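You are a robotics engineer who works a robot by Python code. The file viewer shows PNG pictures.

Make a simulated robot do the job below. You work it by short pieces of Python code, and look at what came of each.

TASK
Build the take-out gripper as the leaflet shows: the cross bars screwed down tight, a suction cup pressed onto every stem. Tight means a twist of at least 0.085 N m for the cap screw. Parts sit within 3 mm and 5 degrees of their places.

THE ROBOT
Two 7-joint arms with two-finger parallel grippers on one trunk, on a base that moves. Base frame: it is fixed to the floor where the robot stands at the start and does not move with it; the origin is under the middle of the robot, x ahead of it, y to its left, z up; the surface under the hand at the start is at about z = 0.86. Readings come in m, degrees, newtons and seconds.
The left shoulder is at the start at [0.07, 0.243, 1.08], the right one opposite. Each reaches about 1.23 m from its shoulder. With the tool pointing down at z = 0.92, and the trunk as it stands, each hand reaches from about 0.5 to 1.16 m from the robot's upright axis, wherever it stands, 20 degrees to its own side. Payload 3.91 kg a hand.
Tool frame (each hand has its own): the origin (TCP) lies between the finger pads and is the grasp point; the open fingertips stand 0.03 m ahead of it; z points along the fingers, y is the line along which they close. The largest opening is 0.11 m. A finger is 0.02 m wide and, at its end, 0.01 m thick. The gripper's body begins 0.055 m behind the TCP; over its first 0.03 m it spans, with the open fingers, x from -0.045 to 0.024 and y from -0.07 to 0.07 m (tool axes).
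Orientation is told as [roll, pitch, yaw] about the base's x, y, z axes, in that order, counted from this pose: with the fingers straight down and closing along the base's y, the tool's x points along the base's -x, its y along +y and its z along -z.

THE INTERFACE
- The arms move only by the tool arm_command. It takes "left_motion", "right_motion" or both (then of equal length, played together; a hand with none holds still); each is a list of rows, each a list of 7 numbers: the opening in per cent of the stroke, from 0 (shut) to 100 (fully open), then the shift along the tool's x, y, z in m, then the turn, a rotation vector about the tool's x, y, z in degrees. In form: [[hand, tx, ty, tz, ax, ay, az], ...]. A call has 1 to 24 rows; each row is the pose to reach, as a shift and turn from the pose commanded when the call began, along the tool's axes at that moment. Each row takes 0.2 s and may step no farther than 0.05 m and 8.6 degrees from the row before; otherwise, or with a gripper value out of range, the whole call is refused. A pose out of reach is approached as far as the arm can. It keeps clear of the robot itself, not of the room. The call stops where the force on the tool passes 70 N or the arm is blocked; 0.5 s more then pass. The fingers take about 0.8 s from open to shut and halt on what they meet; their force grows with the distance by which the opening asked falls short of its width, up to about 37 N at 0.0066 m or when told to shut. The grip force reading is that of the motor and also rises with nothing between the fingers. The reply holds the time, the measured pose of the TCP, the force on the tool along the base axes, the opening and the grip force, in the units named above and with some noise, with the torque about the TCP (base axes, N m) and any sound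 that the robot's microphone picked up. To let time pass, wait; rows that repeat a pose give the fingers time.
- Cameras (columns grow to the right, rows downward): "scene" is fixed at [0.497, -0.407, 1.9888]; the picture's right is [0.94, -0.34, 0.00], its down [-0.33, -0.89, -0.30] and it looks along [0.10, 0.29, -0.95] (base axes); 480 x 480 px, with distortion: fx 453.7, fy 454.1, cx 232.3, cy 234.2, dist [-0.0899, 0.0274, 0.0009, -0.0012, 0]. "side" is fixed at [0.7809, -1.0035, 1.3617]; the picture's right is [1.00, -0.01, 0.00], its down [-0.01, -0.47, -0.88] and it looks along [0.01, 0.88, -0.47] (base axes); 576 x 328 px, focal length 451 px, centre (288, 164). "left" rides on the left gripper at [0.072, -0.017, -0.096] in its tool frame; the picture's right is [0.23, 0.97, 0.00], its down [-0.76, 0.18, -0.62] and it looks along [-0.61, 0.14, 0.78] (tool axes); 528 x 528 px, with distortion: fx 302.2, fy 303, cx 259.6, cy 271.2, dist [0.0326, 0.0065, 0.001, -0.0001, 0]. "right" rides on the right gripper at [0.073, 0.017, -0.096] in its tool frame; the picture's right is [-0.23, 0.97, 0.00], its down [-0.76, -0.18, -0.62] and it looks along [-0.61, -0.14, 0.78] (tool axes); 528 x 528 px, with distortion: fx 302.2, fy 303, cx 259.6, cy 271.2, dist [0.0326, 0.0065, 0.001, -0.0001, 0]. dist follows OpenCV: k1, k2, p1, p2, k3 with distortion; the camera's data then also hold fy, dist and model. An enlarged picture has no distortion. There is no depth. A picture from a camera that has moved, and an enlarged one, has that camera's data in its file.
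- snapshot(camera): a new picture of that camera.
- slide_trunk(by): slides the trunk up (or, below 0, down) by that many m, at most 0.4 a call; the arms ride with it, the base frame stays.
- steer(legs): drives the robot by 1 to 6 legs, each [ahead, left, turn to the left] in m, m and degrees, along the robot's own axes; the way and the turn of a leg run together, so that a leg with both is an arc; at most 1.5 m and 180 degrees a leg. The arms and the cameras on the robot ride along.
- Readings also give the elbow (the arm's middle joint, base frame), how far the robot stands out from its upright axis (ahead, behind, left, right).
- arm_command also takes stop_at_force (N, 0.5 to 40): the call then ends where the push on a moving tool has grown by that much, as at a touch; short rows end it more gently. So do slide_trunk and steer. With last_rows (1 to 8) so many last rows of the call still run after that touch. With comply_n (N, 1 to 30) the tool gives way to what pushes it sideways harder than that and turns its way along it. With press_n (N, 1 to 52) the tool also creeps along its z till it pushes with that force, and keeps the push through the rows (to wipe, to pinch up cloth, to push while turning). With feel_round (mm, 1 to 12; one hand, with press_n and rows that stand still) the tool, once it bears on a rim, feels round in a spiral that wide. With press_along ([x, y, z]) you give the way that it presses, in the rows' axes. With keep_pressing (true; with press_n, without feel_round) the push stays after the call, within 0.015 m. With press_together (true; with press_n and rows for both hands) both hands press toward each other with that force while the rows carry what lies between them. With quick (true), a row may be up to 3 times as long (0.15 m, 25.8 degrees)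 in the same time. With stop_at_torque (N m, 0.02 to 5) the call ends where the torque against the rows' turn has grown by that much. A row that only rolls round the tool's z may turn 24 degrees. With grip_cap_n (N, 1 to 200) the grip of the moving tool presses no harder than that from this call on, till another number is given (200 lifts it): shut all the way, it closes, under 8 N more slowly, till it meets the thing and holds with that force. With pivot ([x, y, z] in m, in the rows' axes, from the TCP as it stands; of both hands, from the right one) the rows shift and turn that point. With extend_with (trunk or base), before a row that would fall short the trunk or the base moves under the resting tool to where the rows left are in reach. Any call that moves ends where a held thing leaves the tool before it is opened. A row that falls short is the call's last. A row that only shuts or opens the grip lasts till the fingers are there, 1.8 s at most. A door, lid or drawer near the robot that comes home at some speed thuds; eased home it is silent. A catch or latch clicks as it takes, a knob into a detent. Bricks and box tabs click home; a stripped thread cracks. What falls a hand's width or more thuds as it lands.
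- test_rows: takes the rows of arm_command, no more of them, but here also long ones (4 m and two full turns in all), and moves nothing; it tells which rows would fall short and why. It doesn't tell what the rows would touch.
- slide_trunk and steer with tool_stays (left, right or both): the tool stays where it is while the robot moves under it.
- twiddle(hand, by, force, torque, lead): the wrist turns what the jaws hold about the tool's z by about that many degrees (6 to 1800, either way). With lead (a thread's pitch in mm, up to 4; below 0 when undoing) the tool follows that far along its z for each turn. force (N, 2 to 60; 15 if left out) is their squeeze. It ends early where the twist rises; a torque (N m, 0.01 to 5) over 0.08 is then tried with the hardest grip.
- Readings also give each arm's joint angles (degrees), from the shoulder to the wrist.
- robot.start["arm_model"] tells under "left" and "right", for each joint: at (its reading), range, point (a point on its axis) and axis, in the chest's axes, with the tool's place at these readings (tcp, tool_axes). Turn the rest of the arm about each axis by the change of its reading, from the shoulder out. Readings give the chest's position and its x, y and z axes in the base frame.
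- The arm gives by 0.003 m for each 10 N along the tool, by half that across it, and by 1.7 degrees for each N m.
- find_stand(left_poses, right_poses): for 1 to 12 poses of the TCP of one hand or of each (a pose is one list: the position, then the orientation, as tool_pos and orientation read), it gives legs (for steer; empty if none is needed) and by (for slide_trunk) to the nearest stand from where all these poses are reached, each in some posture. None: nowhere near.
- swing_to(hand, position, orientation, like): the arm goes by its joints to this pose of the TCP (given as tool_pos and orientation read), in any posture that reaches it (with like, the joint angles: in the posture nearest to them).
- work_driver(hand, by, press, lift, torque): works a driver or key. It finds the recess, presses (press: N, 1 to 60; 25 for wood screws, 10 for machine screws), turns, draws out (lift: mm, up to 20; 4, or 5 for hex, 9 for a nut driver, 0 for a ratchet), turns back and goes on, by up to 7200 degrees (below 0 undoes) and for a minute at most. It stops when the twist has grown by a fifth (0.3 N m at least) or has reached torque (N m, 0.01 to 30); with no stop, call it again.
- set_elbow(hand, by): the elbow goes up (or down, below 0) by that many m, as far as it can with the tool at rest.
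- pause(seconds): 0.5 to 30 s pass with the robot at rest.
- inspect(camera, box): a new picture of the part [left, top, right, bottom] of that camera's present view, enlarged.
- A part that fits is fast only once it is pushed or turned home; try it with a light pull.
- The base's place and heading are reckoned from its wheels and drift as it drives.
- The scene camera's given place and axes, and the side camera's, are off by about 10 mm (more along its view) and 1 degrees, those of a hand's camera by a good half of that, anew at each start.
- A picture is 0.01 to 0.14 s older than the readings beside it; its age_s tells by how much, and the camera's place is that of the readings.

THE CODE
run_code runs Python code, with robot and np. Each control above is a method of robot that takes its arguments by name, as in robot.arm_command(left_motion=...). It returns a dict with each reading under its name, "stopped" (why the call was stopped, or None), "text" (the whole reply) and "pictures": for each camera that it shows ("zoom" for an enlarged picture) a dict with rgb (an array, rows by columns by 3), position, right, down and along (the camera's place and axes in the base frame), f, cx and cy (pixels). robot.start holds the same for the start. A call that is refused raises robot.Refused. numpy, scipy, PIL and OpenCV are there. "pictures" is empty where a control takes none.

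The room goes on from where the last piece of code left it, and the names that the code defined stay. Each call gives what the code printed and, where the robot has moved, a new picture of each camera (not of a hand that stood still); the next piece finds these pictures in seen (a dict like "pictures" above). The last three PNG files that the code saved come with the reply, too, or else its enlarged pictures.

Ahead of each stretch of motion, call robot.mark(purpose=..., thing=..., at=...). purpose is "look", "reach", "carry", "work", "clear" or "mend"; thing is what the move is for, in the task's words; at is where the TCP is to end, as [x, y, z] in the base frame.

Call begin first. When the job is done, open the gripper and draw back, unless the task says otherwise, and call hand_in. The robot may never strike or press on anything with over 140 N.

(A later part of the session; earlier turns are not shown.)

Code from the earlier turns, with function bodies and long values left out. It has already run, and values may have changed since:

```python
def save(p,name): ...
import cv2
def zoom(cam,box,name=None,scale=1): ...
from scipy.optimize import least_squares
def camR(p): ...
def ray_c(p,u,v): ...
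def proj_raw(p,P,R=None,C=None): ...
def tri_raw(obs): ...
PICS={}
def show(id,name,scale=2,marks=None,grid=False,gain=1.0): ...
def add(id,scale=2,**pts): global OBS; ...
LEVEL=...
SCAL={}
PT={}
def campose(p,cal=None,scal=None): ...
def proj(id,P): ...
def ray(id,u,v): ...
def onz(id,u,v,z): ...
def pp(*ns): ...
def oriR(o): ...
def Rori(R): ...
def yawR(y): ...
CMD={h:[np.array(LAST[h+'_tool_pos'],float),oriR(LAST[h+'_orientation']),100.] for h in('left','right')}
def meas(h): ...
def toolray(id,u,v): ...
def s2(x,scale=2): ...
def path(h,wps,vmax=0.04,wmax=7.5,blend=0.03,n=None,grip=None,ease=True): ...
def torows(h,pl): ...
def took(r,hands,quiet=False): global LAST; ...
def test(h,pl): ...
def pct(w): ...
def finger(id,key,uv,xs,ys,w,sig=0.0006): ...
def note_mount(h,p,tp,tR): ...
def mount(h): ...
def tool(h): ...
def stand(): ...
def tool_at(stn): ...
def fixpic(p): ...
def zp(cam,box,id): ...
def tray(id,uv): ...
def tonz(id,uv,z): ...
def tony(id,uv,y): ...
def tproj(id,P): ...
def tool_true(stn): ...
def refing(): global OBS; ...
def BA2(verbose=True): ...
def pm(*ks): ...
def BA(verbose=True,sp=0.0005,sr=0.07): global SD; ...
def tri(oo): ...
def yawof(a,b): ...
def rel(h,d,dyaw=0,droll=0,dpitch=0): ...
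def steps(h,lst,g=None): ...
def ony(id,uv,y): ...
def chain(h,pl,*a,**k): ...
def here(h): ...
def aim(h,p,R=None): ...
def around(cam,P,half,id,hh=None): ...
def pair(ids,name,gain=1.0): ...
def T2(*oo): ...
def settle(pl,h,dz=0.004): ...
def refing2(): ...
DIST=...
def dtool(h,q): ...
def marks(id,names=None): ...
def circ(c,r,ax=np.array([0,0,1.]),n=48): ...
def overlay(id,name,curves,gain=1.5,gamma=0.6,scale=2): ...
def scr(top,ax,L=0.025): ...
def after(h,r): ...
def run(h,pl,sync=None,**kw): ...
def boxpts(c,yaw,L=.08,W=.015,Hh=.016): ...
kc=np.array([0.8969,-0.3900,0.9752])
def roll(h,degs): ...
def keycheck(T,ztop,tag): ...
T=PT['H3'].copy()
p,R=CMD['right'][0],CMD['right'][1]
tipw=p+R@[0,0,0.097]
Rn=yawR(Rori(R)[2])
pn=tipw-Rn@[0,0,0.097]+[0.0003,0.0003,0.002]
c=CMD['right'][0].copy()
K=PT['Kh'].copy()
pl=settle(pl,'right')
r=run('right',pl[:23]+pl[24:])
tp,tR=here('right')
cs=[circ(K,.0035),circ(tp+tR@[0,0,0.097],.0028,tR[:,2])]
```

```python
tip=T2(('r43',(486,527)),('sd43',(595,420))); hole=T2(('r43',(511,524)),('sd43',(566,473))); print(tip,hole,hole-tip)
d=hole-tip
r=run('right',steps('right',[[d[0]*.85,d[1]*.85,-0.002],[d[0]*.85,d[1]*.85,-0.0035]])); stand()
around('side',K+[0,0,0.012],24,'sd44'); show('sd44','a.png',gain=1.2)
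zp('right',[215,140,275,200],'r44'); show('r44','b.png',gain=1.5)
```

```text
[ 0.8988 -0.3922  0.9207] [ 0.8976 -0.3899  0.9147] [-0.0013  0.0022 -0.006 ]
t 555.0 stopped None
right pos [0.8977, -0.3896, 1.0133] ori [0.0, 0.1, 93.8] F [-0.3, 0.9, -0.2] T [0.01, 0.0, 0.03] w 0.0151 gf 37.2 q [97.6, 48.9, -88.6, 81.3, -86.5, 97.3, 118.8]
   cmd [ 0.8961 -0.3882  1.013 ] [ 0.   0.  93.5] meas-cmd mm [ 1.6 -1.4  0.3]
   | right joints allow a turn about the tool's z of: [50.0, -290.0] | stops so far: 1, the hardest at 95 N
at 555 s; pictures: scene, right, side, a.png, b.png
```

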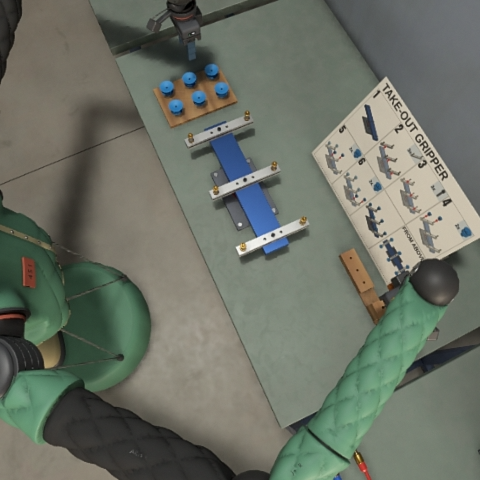

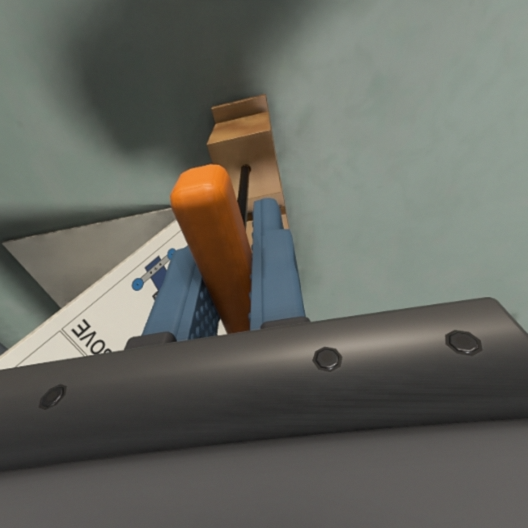

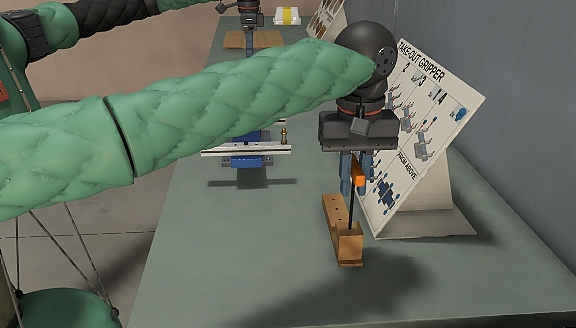

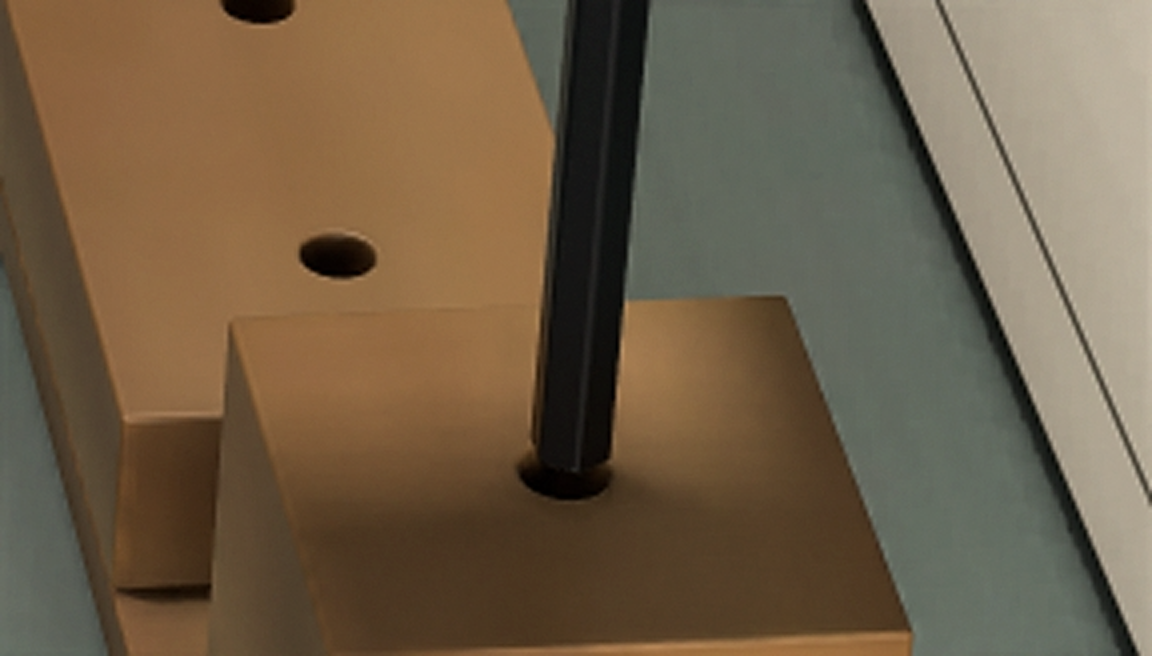

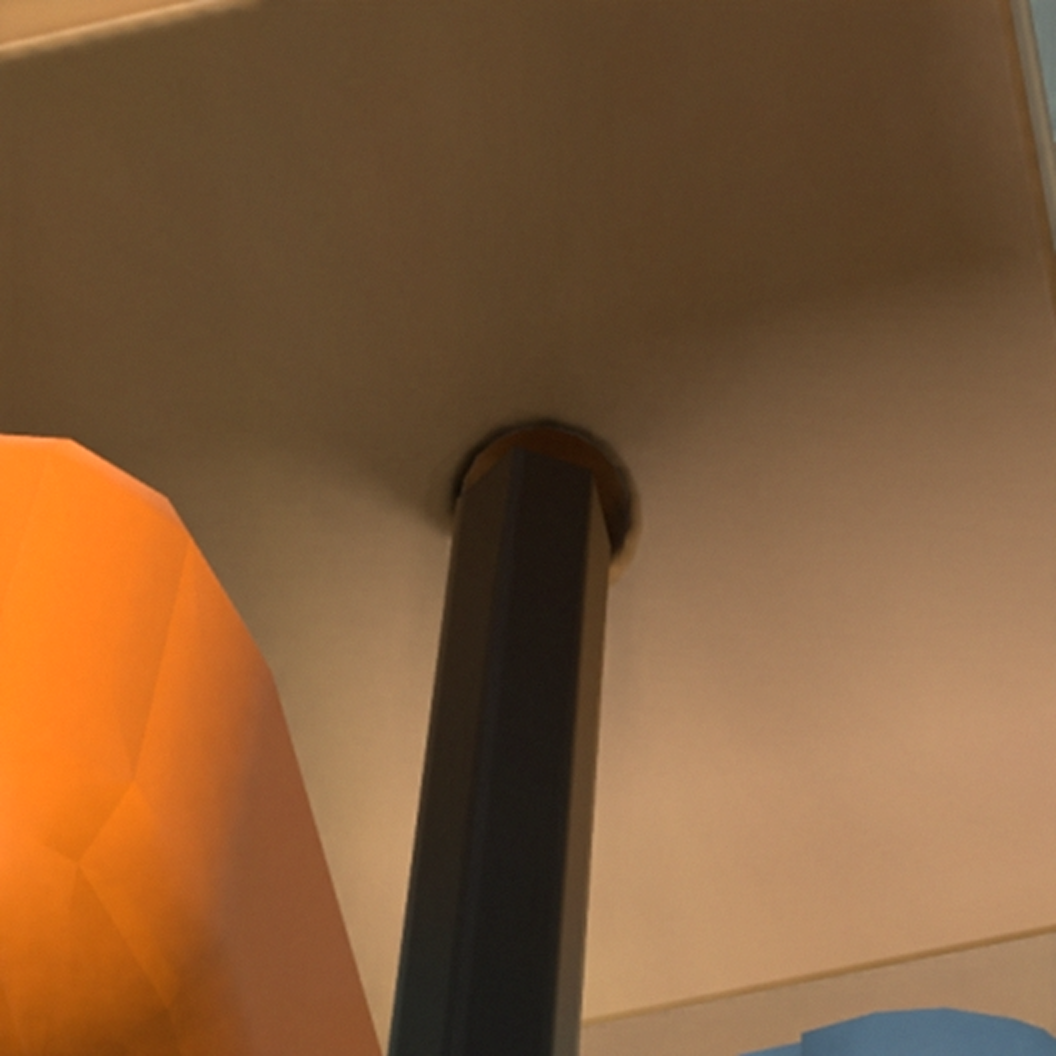

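```python
tip=T2(('r44',(533,526)),('sd44',(572,450))); hole=T2(('r44',(546,508)),('sd44',(566,473))); d=hole-tip; print(tip,hole,d)
tp,tR=here('right'); z0=tip[2]-(0.9617-0.0965); print(z0)
zs=[0.001,0.002,0.003,0.005,0.009,0.014,0.019,0.024,0.029,0.034,0.039,0.044,z0-0.0035,z0-0.002,z0-0.0012,z0-0.0006]
r=run('right',steps('right',[[d[0],d[1],-z] for z in zs]),stop_at_force=5); stand()
around('side',kc-[0,0,0.02],40,'sd45',hh=30); show('sd45','a.png',gain=1.2)
```

```text
[ 0.8974 -0.3917  0.9179] [ 0.8971 -0.3916  0.9158] [-0.0003  0.0001 -0.002 ]
0.05265277363828691
t 559.0 stopped stopped in row 16 (right hand): the force on the tool changed by as much as was asked; the commanded pose now lies on the row's line, as far along as the tool got
right pos [0.8955, -0.3893, 0.9633] ori [-0.6, 0.0, 93.5] F [1.3, 0.9, 1.9] T [0.04, -0.07, -0.01] w 0.0151 gf 36.8 q [94.3, 49.8, -89.1, 82.8, -88.3, 93.5, 119.8]
   cmd [ 0.8958 -0.3881  0.9633] [ 0.   0.  93.5] meas-cmd mm [-0.3 -1.2  0. ]
   | right joints allow a turn about the tool's z of: [50.0, -290.0] | stops so far: 1, the hardest at 95 N | stopped in row 16 (right hand): the force on the tool changed by as much as was asked; the commanded pose now lies on the row's line, as far along as the tool got
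at 559 s; pictures: scene, right, side, a.png
```

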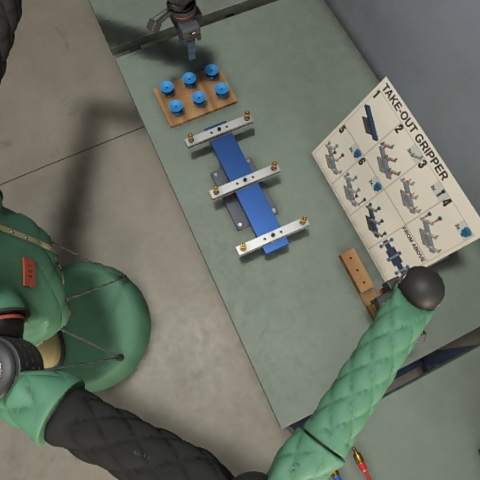

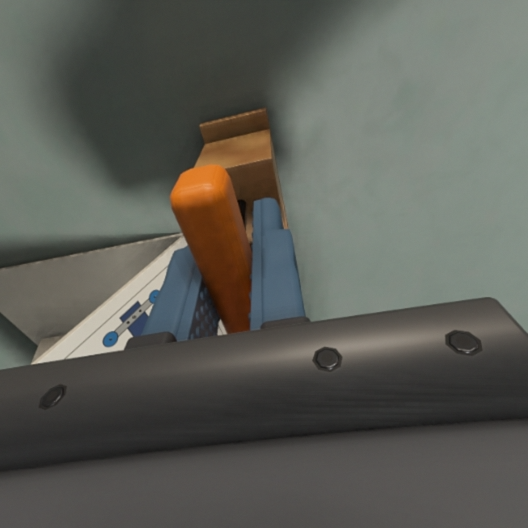

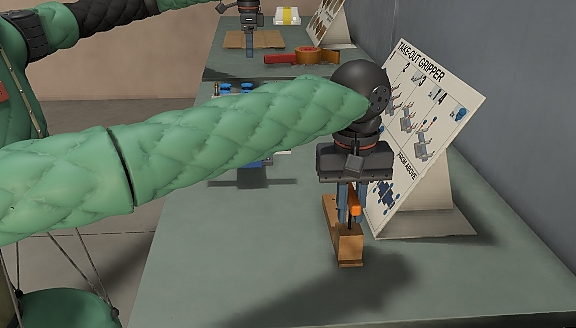

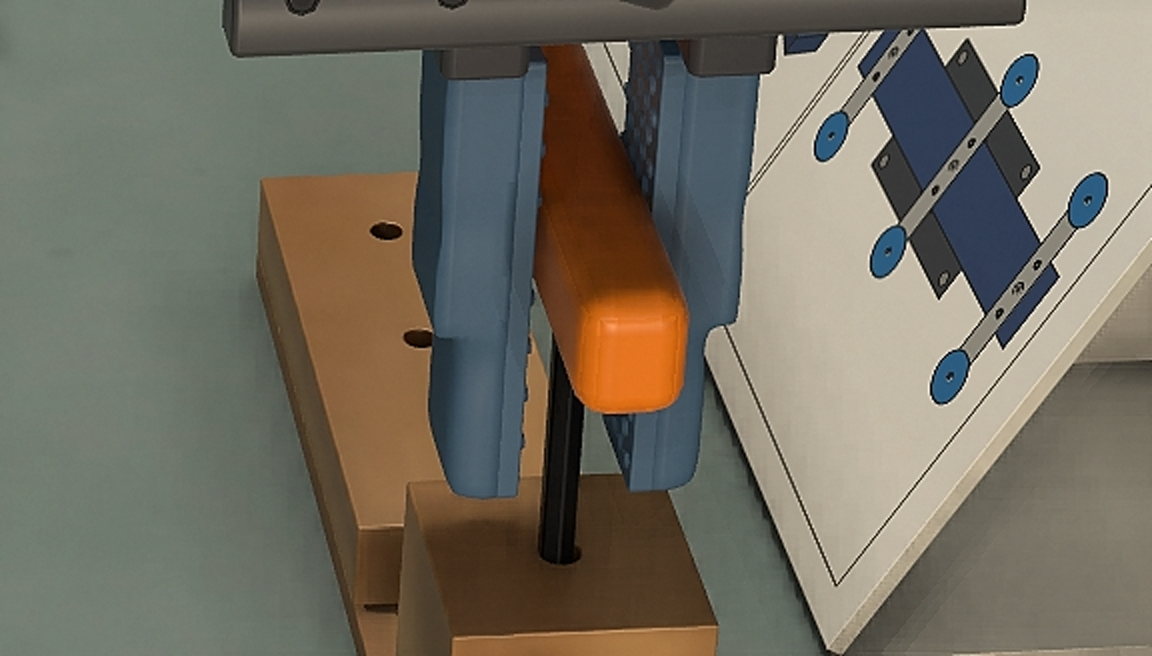

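```python
c=CMD['right'][0].copy()
robot.mark(purpose='clear',thing='hex key in its block',at=[0.86,-0.43,1.16])
pl=steps('right',[[0.0005,0,0]],g=pct(0.04))
pl=chain('right',pl,[([c[0],c[1],1.07],None,0.04),([0.86,-0.43,1.16],93.5)],grip=(pct(0.06),0.4,1.0))
r=run('right',pl); stand()
around('side',[0.70,0.25,0.93],52,'sd46'); show('sd46','a.png',gain=1.2)
around('side',[0.705,-0.07,0.965],58,'sd47'); show('sd47','b.png',gain=1.2)
around('scene',[0.70,0.025,0.96],84,'sc18'); show('sc18','c.png',gain=1.2)
```

```text
t 561.9 stopped None
right pos [0.8604, -0.4324, 1.1596] ori [-0.1, -0.2, 93.3] F [0.5, 0.1, -0.5] T [-0.01, 0.0, -0.03] w 0.0602 gf 0.0 q [107.1, 51.3, -87.1, 80.2, -82.1, 107.1, 116.9]
   cmd [ 0.86 -0.43  1.16] [ 0.   0.  93.5] meas-cmd mm [ 0.4 -2.4 -0.4]
   | right joints allow a turn about the tool's z of: [50.0, -280.0] | stops so far: 1, the hardest at 95 N
at 562 s; pictures: scene, right, side, a.png, b.png, c.png
```

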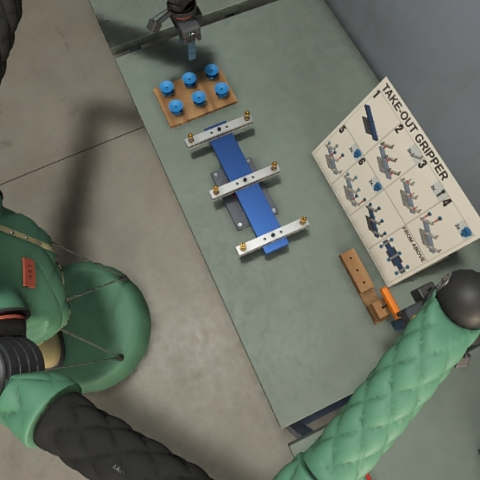

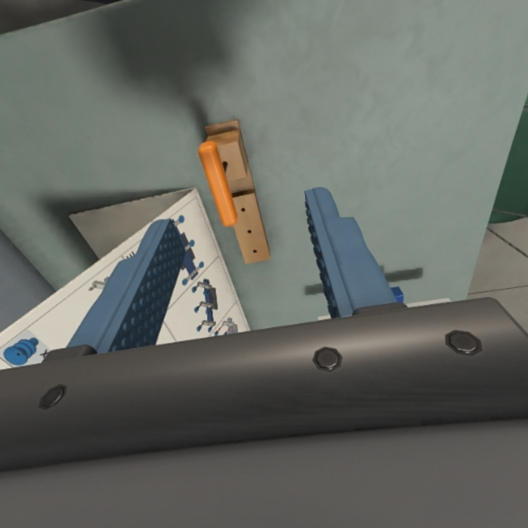

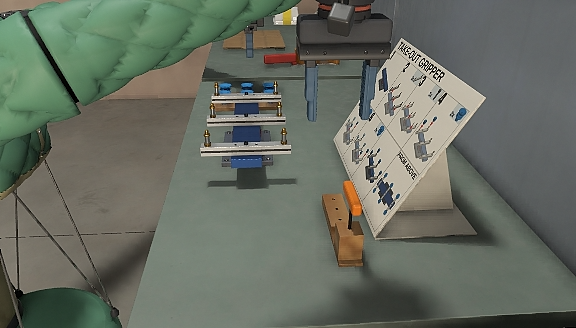

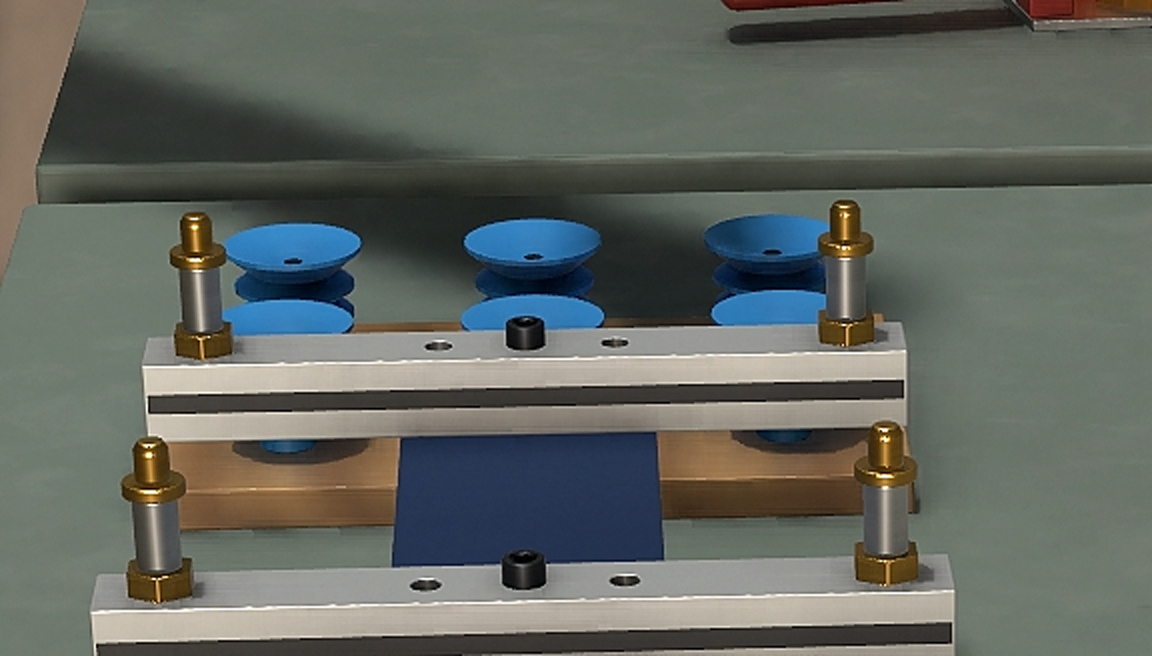

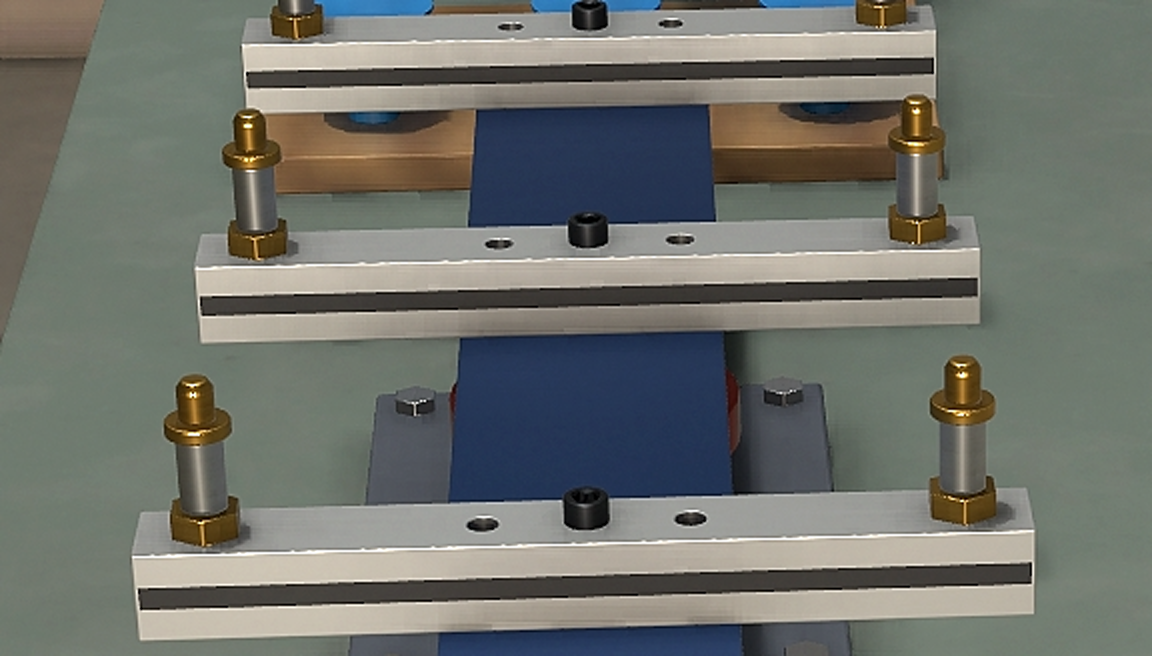

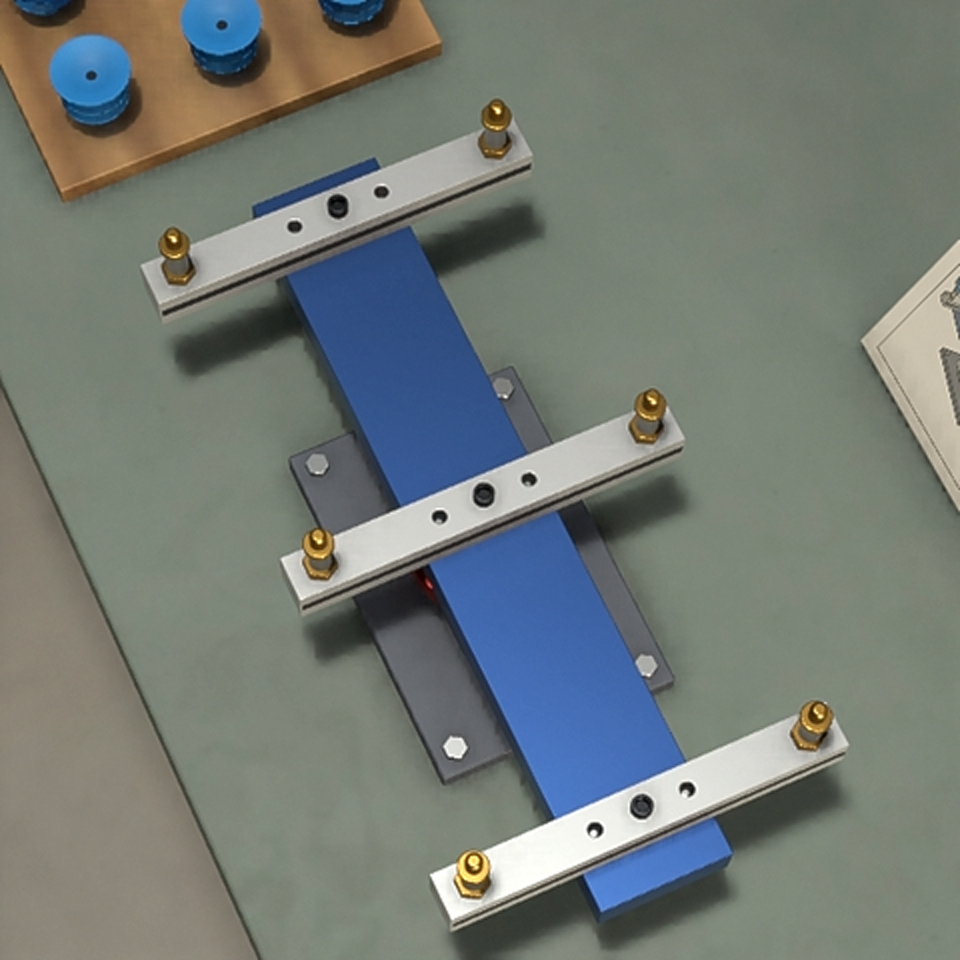

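```python
for i,f in zip('123','abc'):
    around('scene',PT['P%sh1'%i]+[0,0,0.02],40,'scS'+i); show('scS'+i,f+'.png',gain=1.2); print([(n,round(2*u+.5),round(2*v+.5)) for n,u,v in marks('scS'+i) if n[0]=='P'])
```

```text
[('P1h0', 393, 564), ('P1h1', 484, 528), ('P1h2', 574, 492), ('P1s0', 138, 578), ('P1s2', 815, 310)]
[('P2h0', 383, 561), ('P2h1', 478, 521), ('P2h2', 572, 482), ('P2s0', 124, 598), ('P2s2', 831, 304)]
[('P3h0', 367, 552), ('P3h1', 465, 510), ('P3h2', 562, 467), ('P3s0', 108, 614), ('P3s2', 842, 299)]
at 562 s; pictures: a.png, b.png, c.png
```

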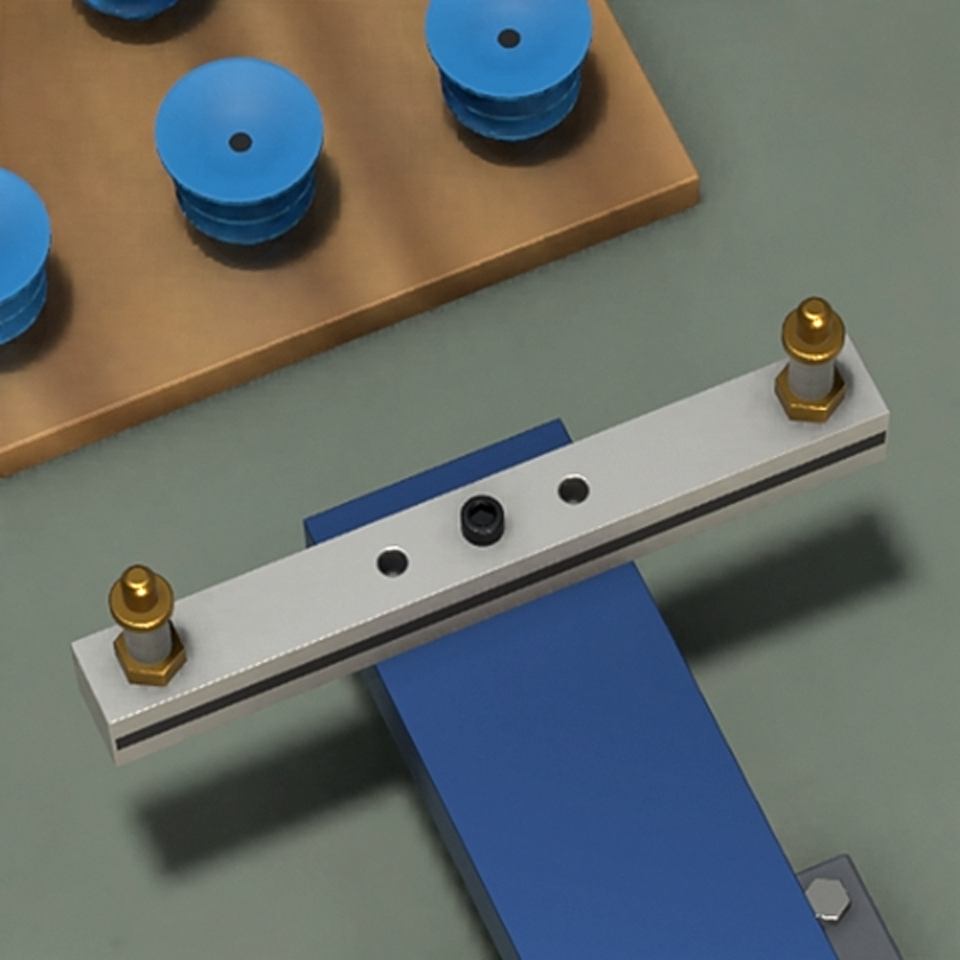

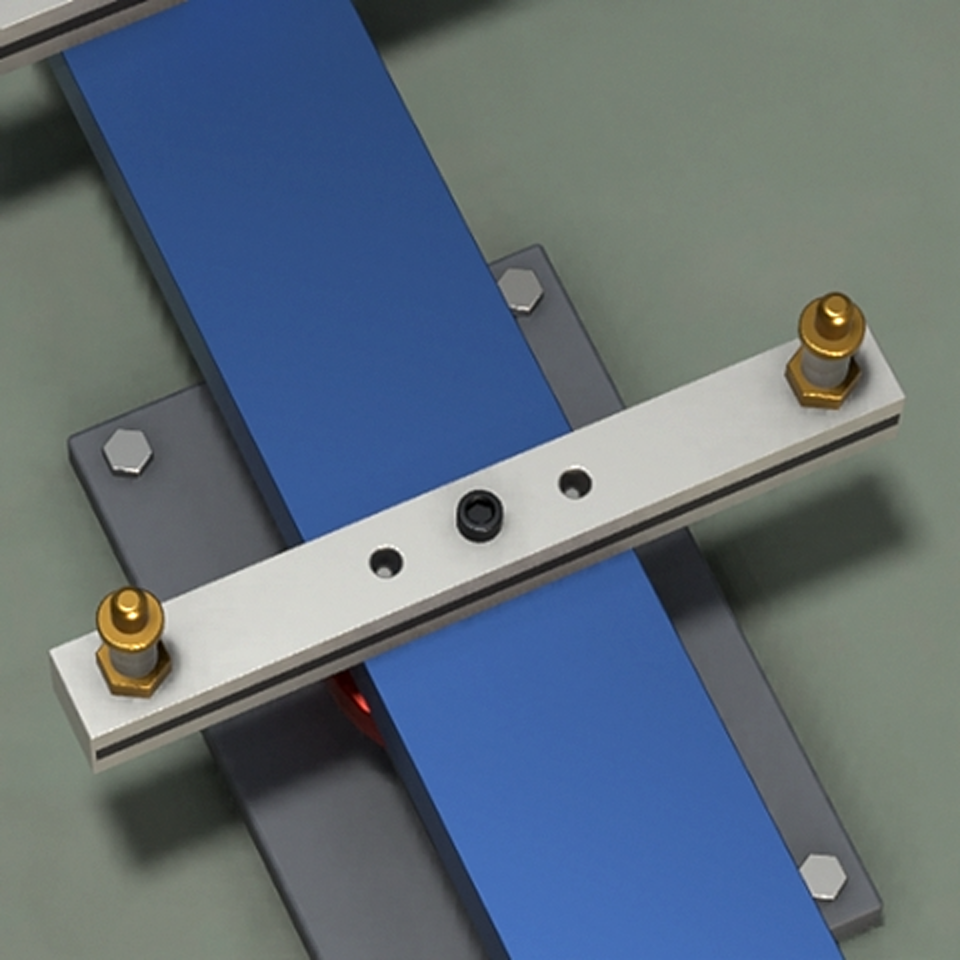

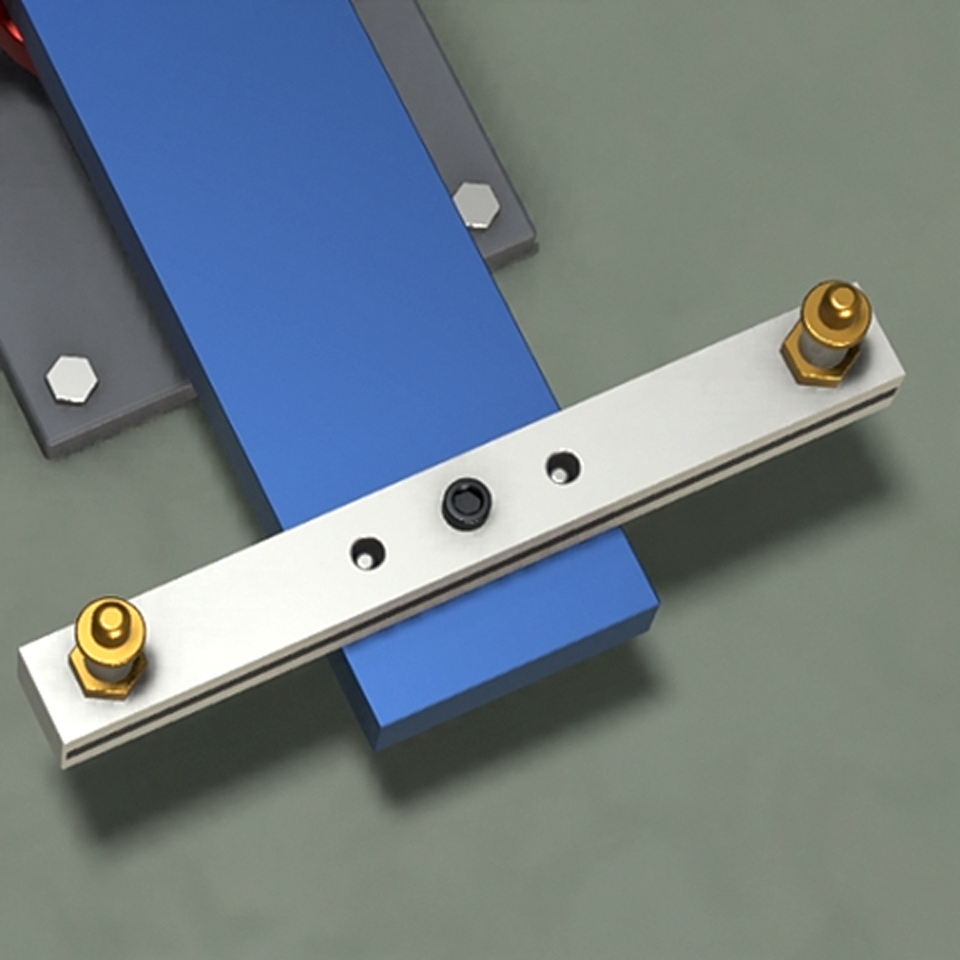

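```python
add('scS1',Y1h0=(392.5,561.5),Y1h2=(573.5,489.5),Y1s0=(136,575),Y1s2=(814,307),Y1m=(482,515))
add('scS2',Y2h0=(386.5,561),Y2h2=(575,482),Y2s0=(127,600),Y2s2=(835,305),Y2m=(480,511))
add('scS3',Y3h0=(368,553.5),Y3h2=(563,467.5),Y3s0=(111,618),Y3s2=(842,297),Y3m=(467,500))
add('sd46',Y1h0=(438,345),Y1h2=(615,342),Y1s0=(195,215),Y1s2=(845,204),Y1m=(525,322),Y2s0=(150,440),Y2s2=(886,425))
add('sd47',Y2h0=(498.5,243),Y2h2=(680,239.5),Y2m=(588,218),Y3h0=(482.5,523),Y3h2=(690.5,518),Y3s0=(194,379),Y3s2=(962,360),Y3m=(586,495))
LEVEL['ybar']=['Y%dh%d'%(i,j) for i in(1,2,3) for j in(0,2)]; LEVEL['ystem']=['Y%ds%d'%(i,j) for i in(1,2,3) for j in(0,2)]
for i in(1,2,3): DIST+=[('Y%ds0'%i,'Y%ds2'%i,.16),('Y%dh0'%i,'Y%dh2'%i,.044)]
BA(); pp(*[n for n in PT if n[0] in 'YU'])
def marks(id,names=None):
    out=[]; H_,W=PICS[id]['rgb'].shape[:2]
    for n in (names or PT):
        if not(n[0] in 'YUK' or n[:2]=='Bo'): continue
        u,v=proj(id,PT[n])
        if 0<=u<W and 0<=v<H_: out.append((n,u,v))
    return out
print(CMD['left'][0],here('left')[0],Rori(here('left')[1]))
CMD['left'][0]=CMD['left'][0]+0.6*(here('left')[0]-CMD['left'][0])
u=PT['U2m'].copy()
robot.mark(purpose='reach',thing='suction cup (1 of 6)',at=[float(u[0]),float(u[1]),0.921])
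r=run('left',path('left',[([u[0],u[1],0.975],3.5,0.02),([u[0],u[1],0.944],3.5)],vmax=0.03)); stand()
zp('left',[150,120,370,340],'l20'); show('l20','a.png',gain=1.2); pm('l20')
```

```text
cost 100.7 nres 988 npar 534
scene [ 3.3  1.  -6.9] [0.03 0.33 0.71] sd [1.1 1.1 0.6] [0.05 0.06 0.03]
side [1.2 2.6 7.8] [ 0.26  0.42 -0.22] sd [0.7 0.4 0.5] [0.02 0.04 0.03]
left [-1.5  4.2  0.2] [ 0.25  0.98 -0.19] sd [0.3 0.2 0.3] [0.08 0.08 0.06]
right [6.8 2.  3.8] [-0.04  0.64 -0.49] sd [0.3 0.2 0.3] [0.08 0.08 0.06]
big []
{'beam': 0.929, 'dow': 0.9429, 'bolt': 0.8748, 'bar': 0.8791, 'stem': 0.914, 'cup': 0.9018, 'scr': 0.8957, 'W': 0.8807, 'pbar': 0.9489, 'pstem': 0.9836, 'ybar': 0.949, 'ystem': 0.9837}
U1f [0.7521 0.3325 0.9018] [0.3 0.3 0.4]
U1m [0.6822 0.3282 0.9017] [0.3 0.3 0.4]
U1n [0.6124 0.3238 0.9017] [0.3 0.4 0.4]
U2f [0.7477 0.4025 0.9018] [0.4 0.4 0.4]
U2m [0.6778 0.3981 0.9018] [0.3 0.4 0.4]
U2n [0.6079 0.3937 0.9018] [0.3 0.4 0.4]
Y1h0 [0.6694 0.1824 0.949 ] [0.3 0.4 0.4]
Y1h2 [0.7134 0.1851 0.949 ] [0.3 0.4 0.4]
Y1m [0.6911 0.1831 0.9548] [0.3 0.5 0.5]
Y1s0 [0.6115 0.1792 0.9837] [0.3 0.4 0.4]
Y1s2 [0.7712 0.189  0.9837] [0.3 0.4 0.4]
Y2h0 [0.6795 0.0221 0.949 ] [0.2 0.4 0.4]
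Y2h2 [0.7234 0.0248 0.949 ] [0.2 0.4 0.4]
Y2m [0.7011 0.0233 0.955 ] [0.3 0.4 0.5]
Y2s0 [0.6215 0.0185 0.9837] [0.2 0.4 0.4]
Y2s2 [0.7812 0.0285 0.9837] [0.2 0.4 0.3]
Y3h0 [ 0.6891 -0.1378  0.949 ] [0.2 0.3 0.4]
Y3h2 [ 0.733 -0.135  0.949] [0.2 0.3 0.4]
Y3m [ 0.7111 -0.136   0.9548] [0.3 0.4 0.5]
Y3s0 [ 0.6312 -0.1412  0.9837] [0.2 0.3 0.3]
Y3s2 [ 0.7908 -0.1311  0.9837] [0.2 0.3 0.3]
[0.69 0.42 1.03] [0.6881 0.4185 1.0283] [-0.0269  0.1291  3.4718]
t 563.2 stopped None
left pos [0.6763, 0.3973, 0.944] ori [0.0, 0.2, 3.5] F [0.2, -0.1, 0.4] T [-0.02, 0.01, 0.02] w 0.052 gf 0.1 q [89.6, 69.0, -84.6, 115.6, 91.8, -94.4, 50.0]
   cmd [0.6778 0.3981 0.944 ] [0.  0.  3.5] meas-cmd mm [-1.5 -0.8  0. ]
   | left joints allow a turn about the tool's z of: [220.0, -120.0] | stops so far: 1, the hardest at 95 N
l20 [('U2f', 387, 902), ('U2m', 507, 445)]
at 563 s; pictures: scene, left, side, a.png
```

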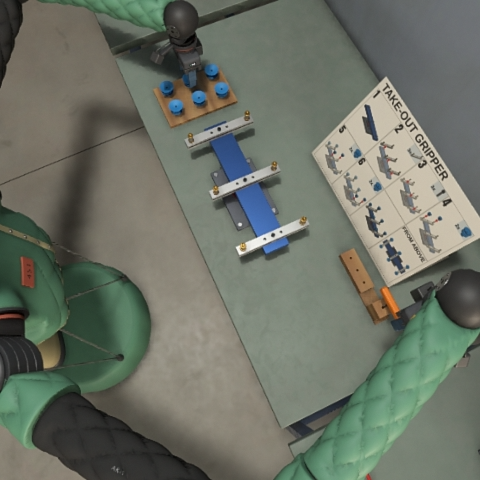

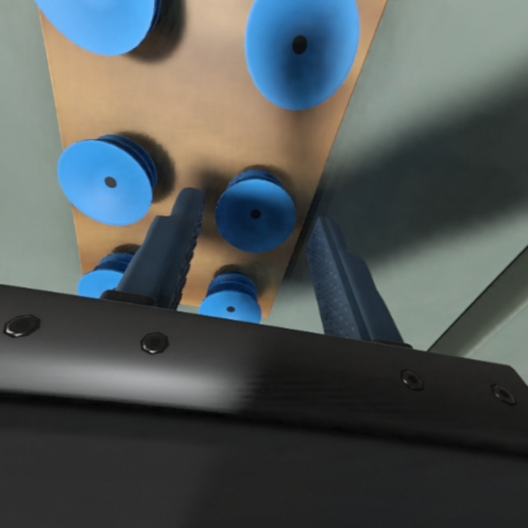

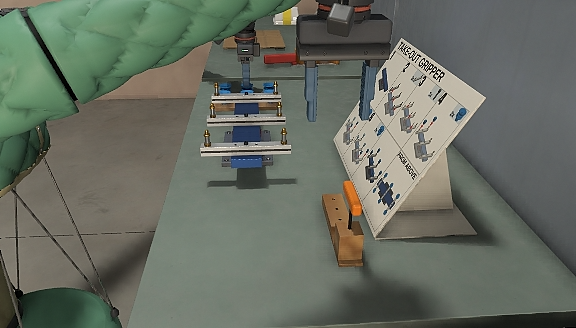

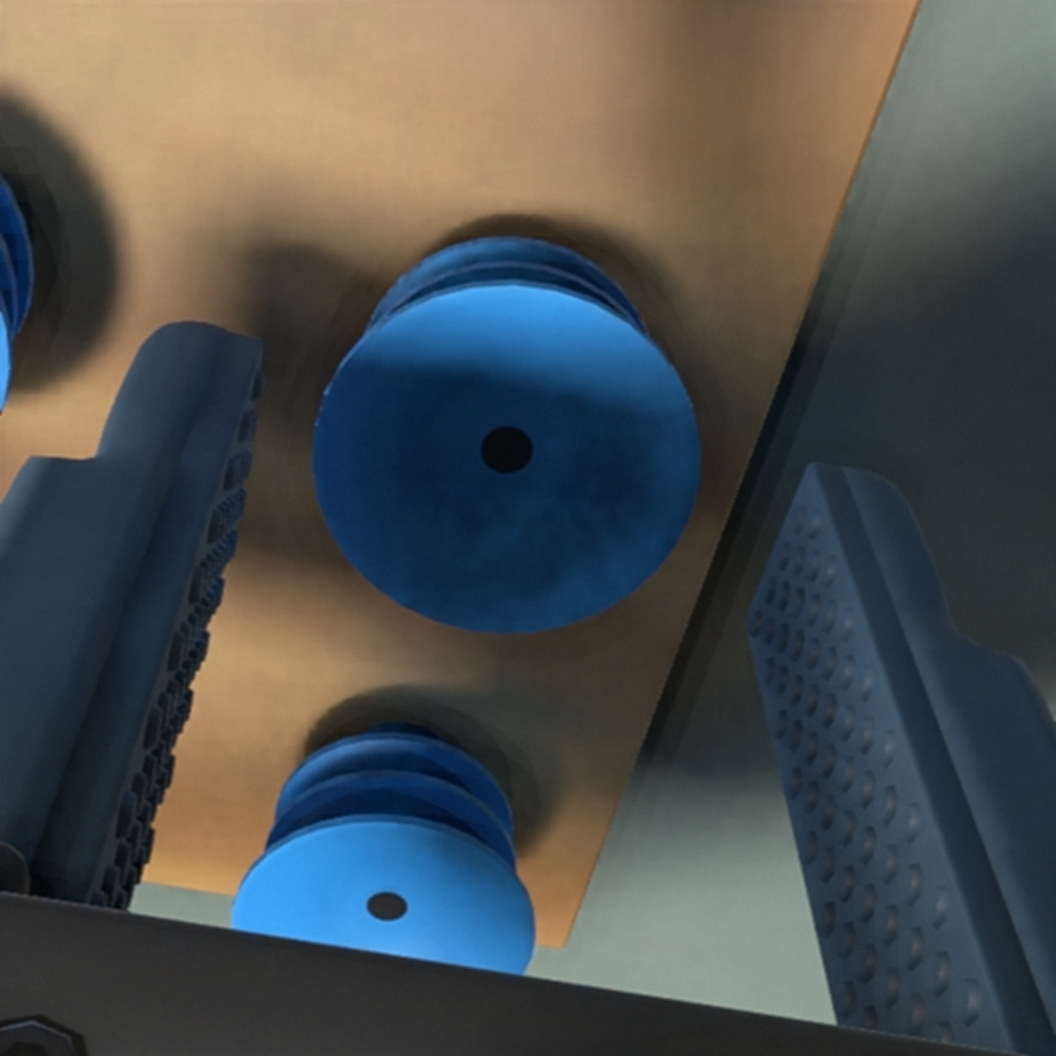

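```python
def local(ids_pts):
    "ids_pts: list of (pic id, name, (x,y) at scale 2); fits only that station"
    stn=PICS[ids_pts[0][0]]['stn']
    def f(s):
        res=[]
        for id,n,uv in ids_pts:
            p=PICS[id]; R,C=campose(p,None,s); P=PT[n] if isinstance(n,str) else n; q=R.T@(P-C)
            res+=list((q[:2]/q[2]*p['f']+[p['cx'],p['cy']]-s2(uv))/np.hypot(0.6,0.00015*p['f']/q[2]))
        return np.r_[res,s/np.array([0.0006]*3+[np.radians(0.08)]*3)]
    sol=least_squares(f,np.zeros(6),x_scale=1e-3); SCAL[stn]=sol.x; print('local res',np.round(sol.fun[:-6],1),'shift mm',np.round(sol.x[:3]*1000,1))
def dot(id,guess,rad=40):
    "centre of the dark hole of a cup near guess (scale 2 px)"
    im=np.asarray(PICS[id]['rgb']).astype(float); b=im[...,2]-im[...,0]
    g=s2(guess); r=rad//2; x0,y0=int(max(g[0]-r,0)),int(max(g[1]-r,0)); sub=b[y0:int(g[1]+r),x0:int(g[0]+r)]
    lo=np.percentile(sub,2); hi=np.median(sub); m=(sub<(lo+hi)/2).astype('uint8')
    n,lab,st,ce=cv2.connectedComponentsWithStats(m); k=1+np.argmax(st[1:,4])
    return 2*(ce[k]+[x0,y0])+.5
print(dot('l20',(507,445),60),dot('l20',(387,902),50))
local([('l20','U2m',dot('l20',(507,445),60)),('l20','U2f',dot('l20',(387,902),50))])
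tp,tR=here('left'); print(tp,Rori(tR),tR.T@(u-tp))
d=np.array([u[0],u[1],0.921])-(0.65*tp+0.35*CMD['left'][0])
pl=steps('left',[([d[0],d[1],d[2]*k],0,0,-0.15) for k in(0.3,0.7,0.93,1)],g=pct(0.048)); pl+=[(pl[-1][0],pl[-1][1],0)]
r=run('left',pl); stand()
zp('left',[170,140,350,320],'l21'); show('l21','a.png',gain=1.3)
around('scene',u,30,'sc20'); show('sc20','b.png',gain=1.2)
```

```text
[506.4654 449.4546] [386.4242 905.7512]
local res [-0.1 -0.2  0.1 -0. ] shift mm [ 0.  -0.4 -0. ]
[0.6758 0.3992 0.9433] [-0.0044  0.1613  3.462 ] [-0.002  -0.0012  0.0415]
t 564.8 stopped None
left pos [0.6776, 0.3969, 0.9226] ori [-0.2, -0.1, 3.5] F [0.3, 0.5, 0.7] T [0.01, -0.01, 0.0] w 0.0378 gf 36.6 q [87.9, 69.0, -85.0, 115.6, 90.3, -92.5, 50.0]
   cmd [0.6791 0.3975 0.9214] [-0.01 -0.15  3.5 ] meas-cmd mm [-1.5 -0.6  1.2]
   | left joints allow a turn about the tool's z of: [220.0, -120.0] | stops so far: 1, the hardest at 95 N
at 565 s; pictures: scene, left, side, a.png, b.png
```

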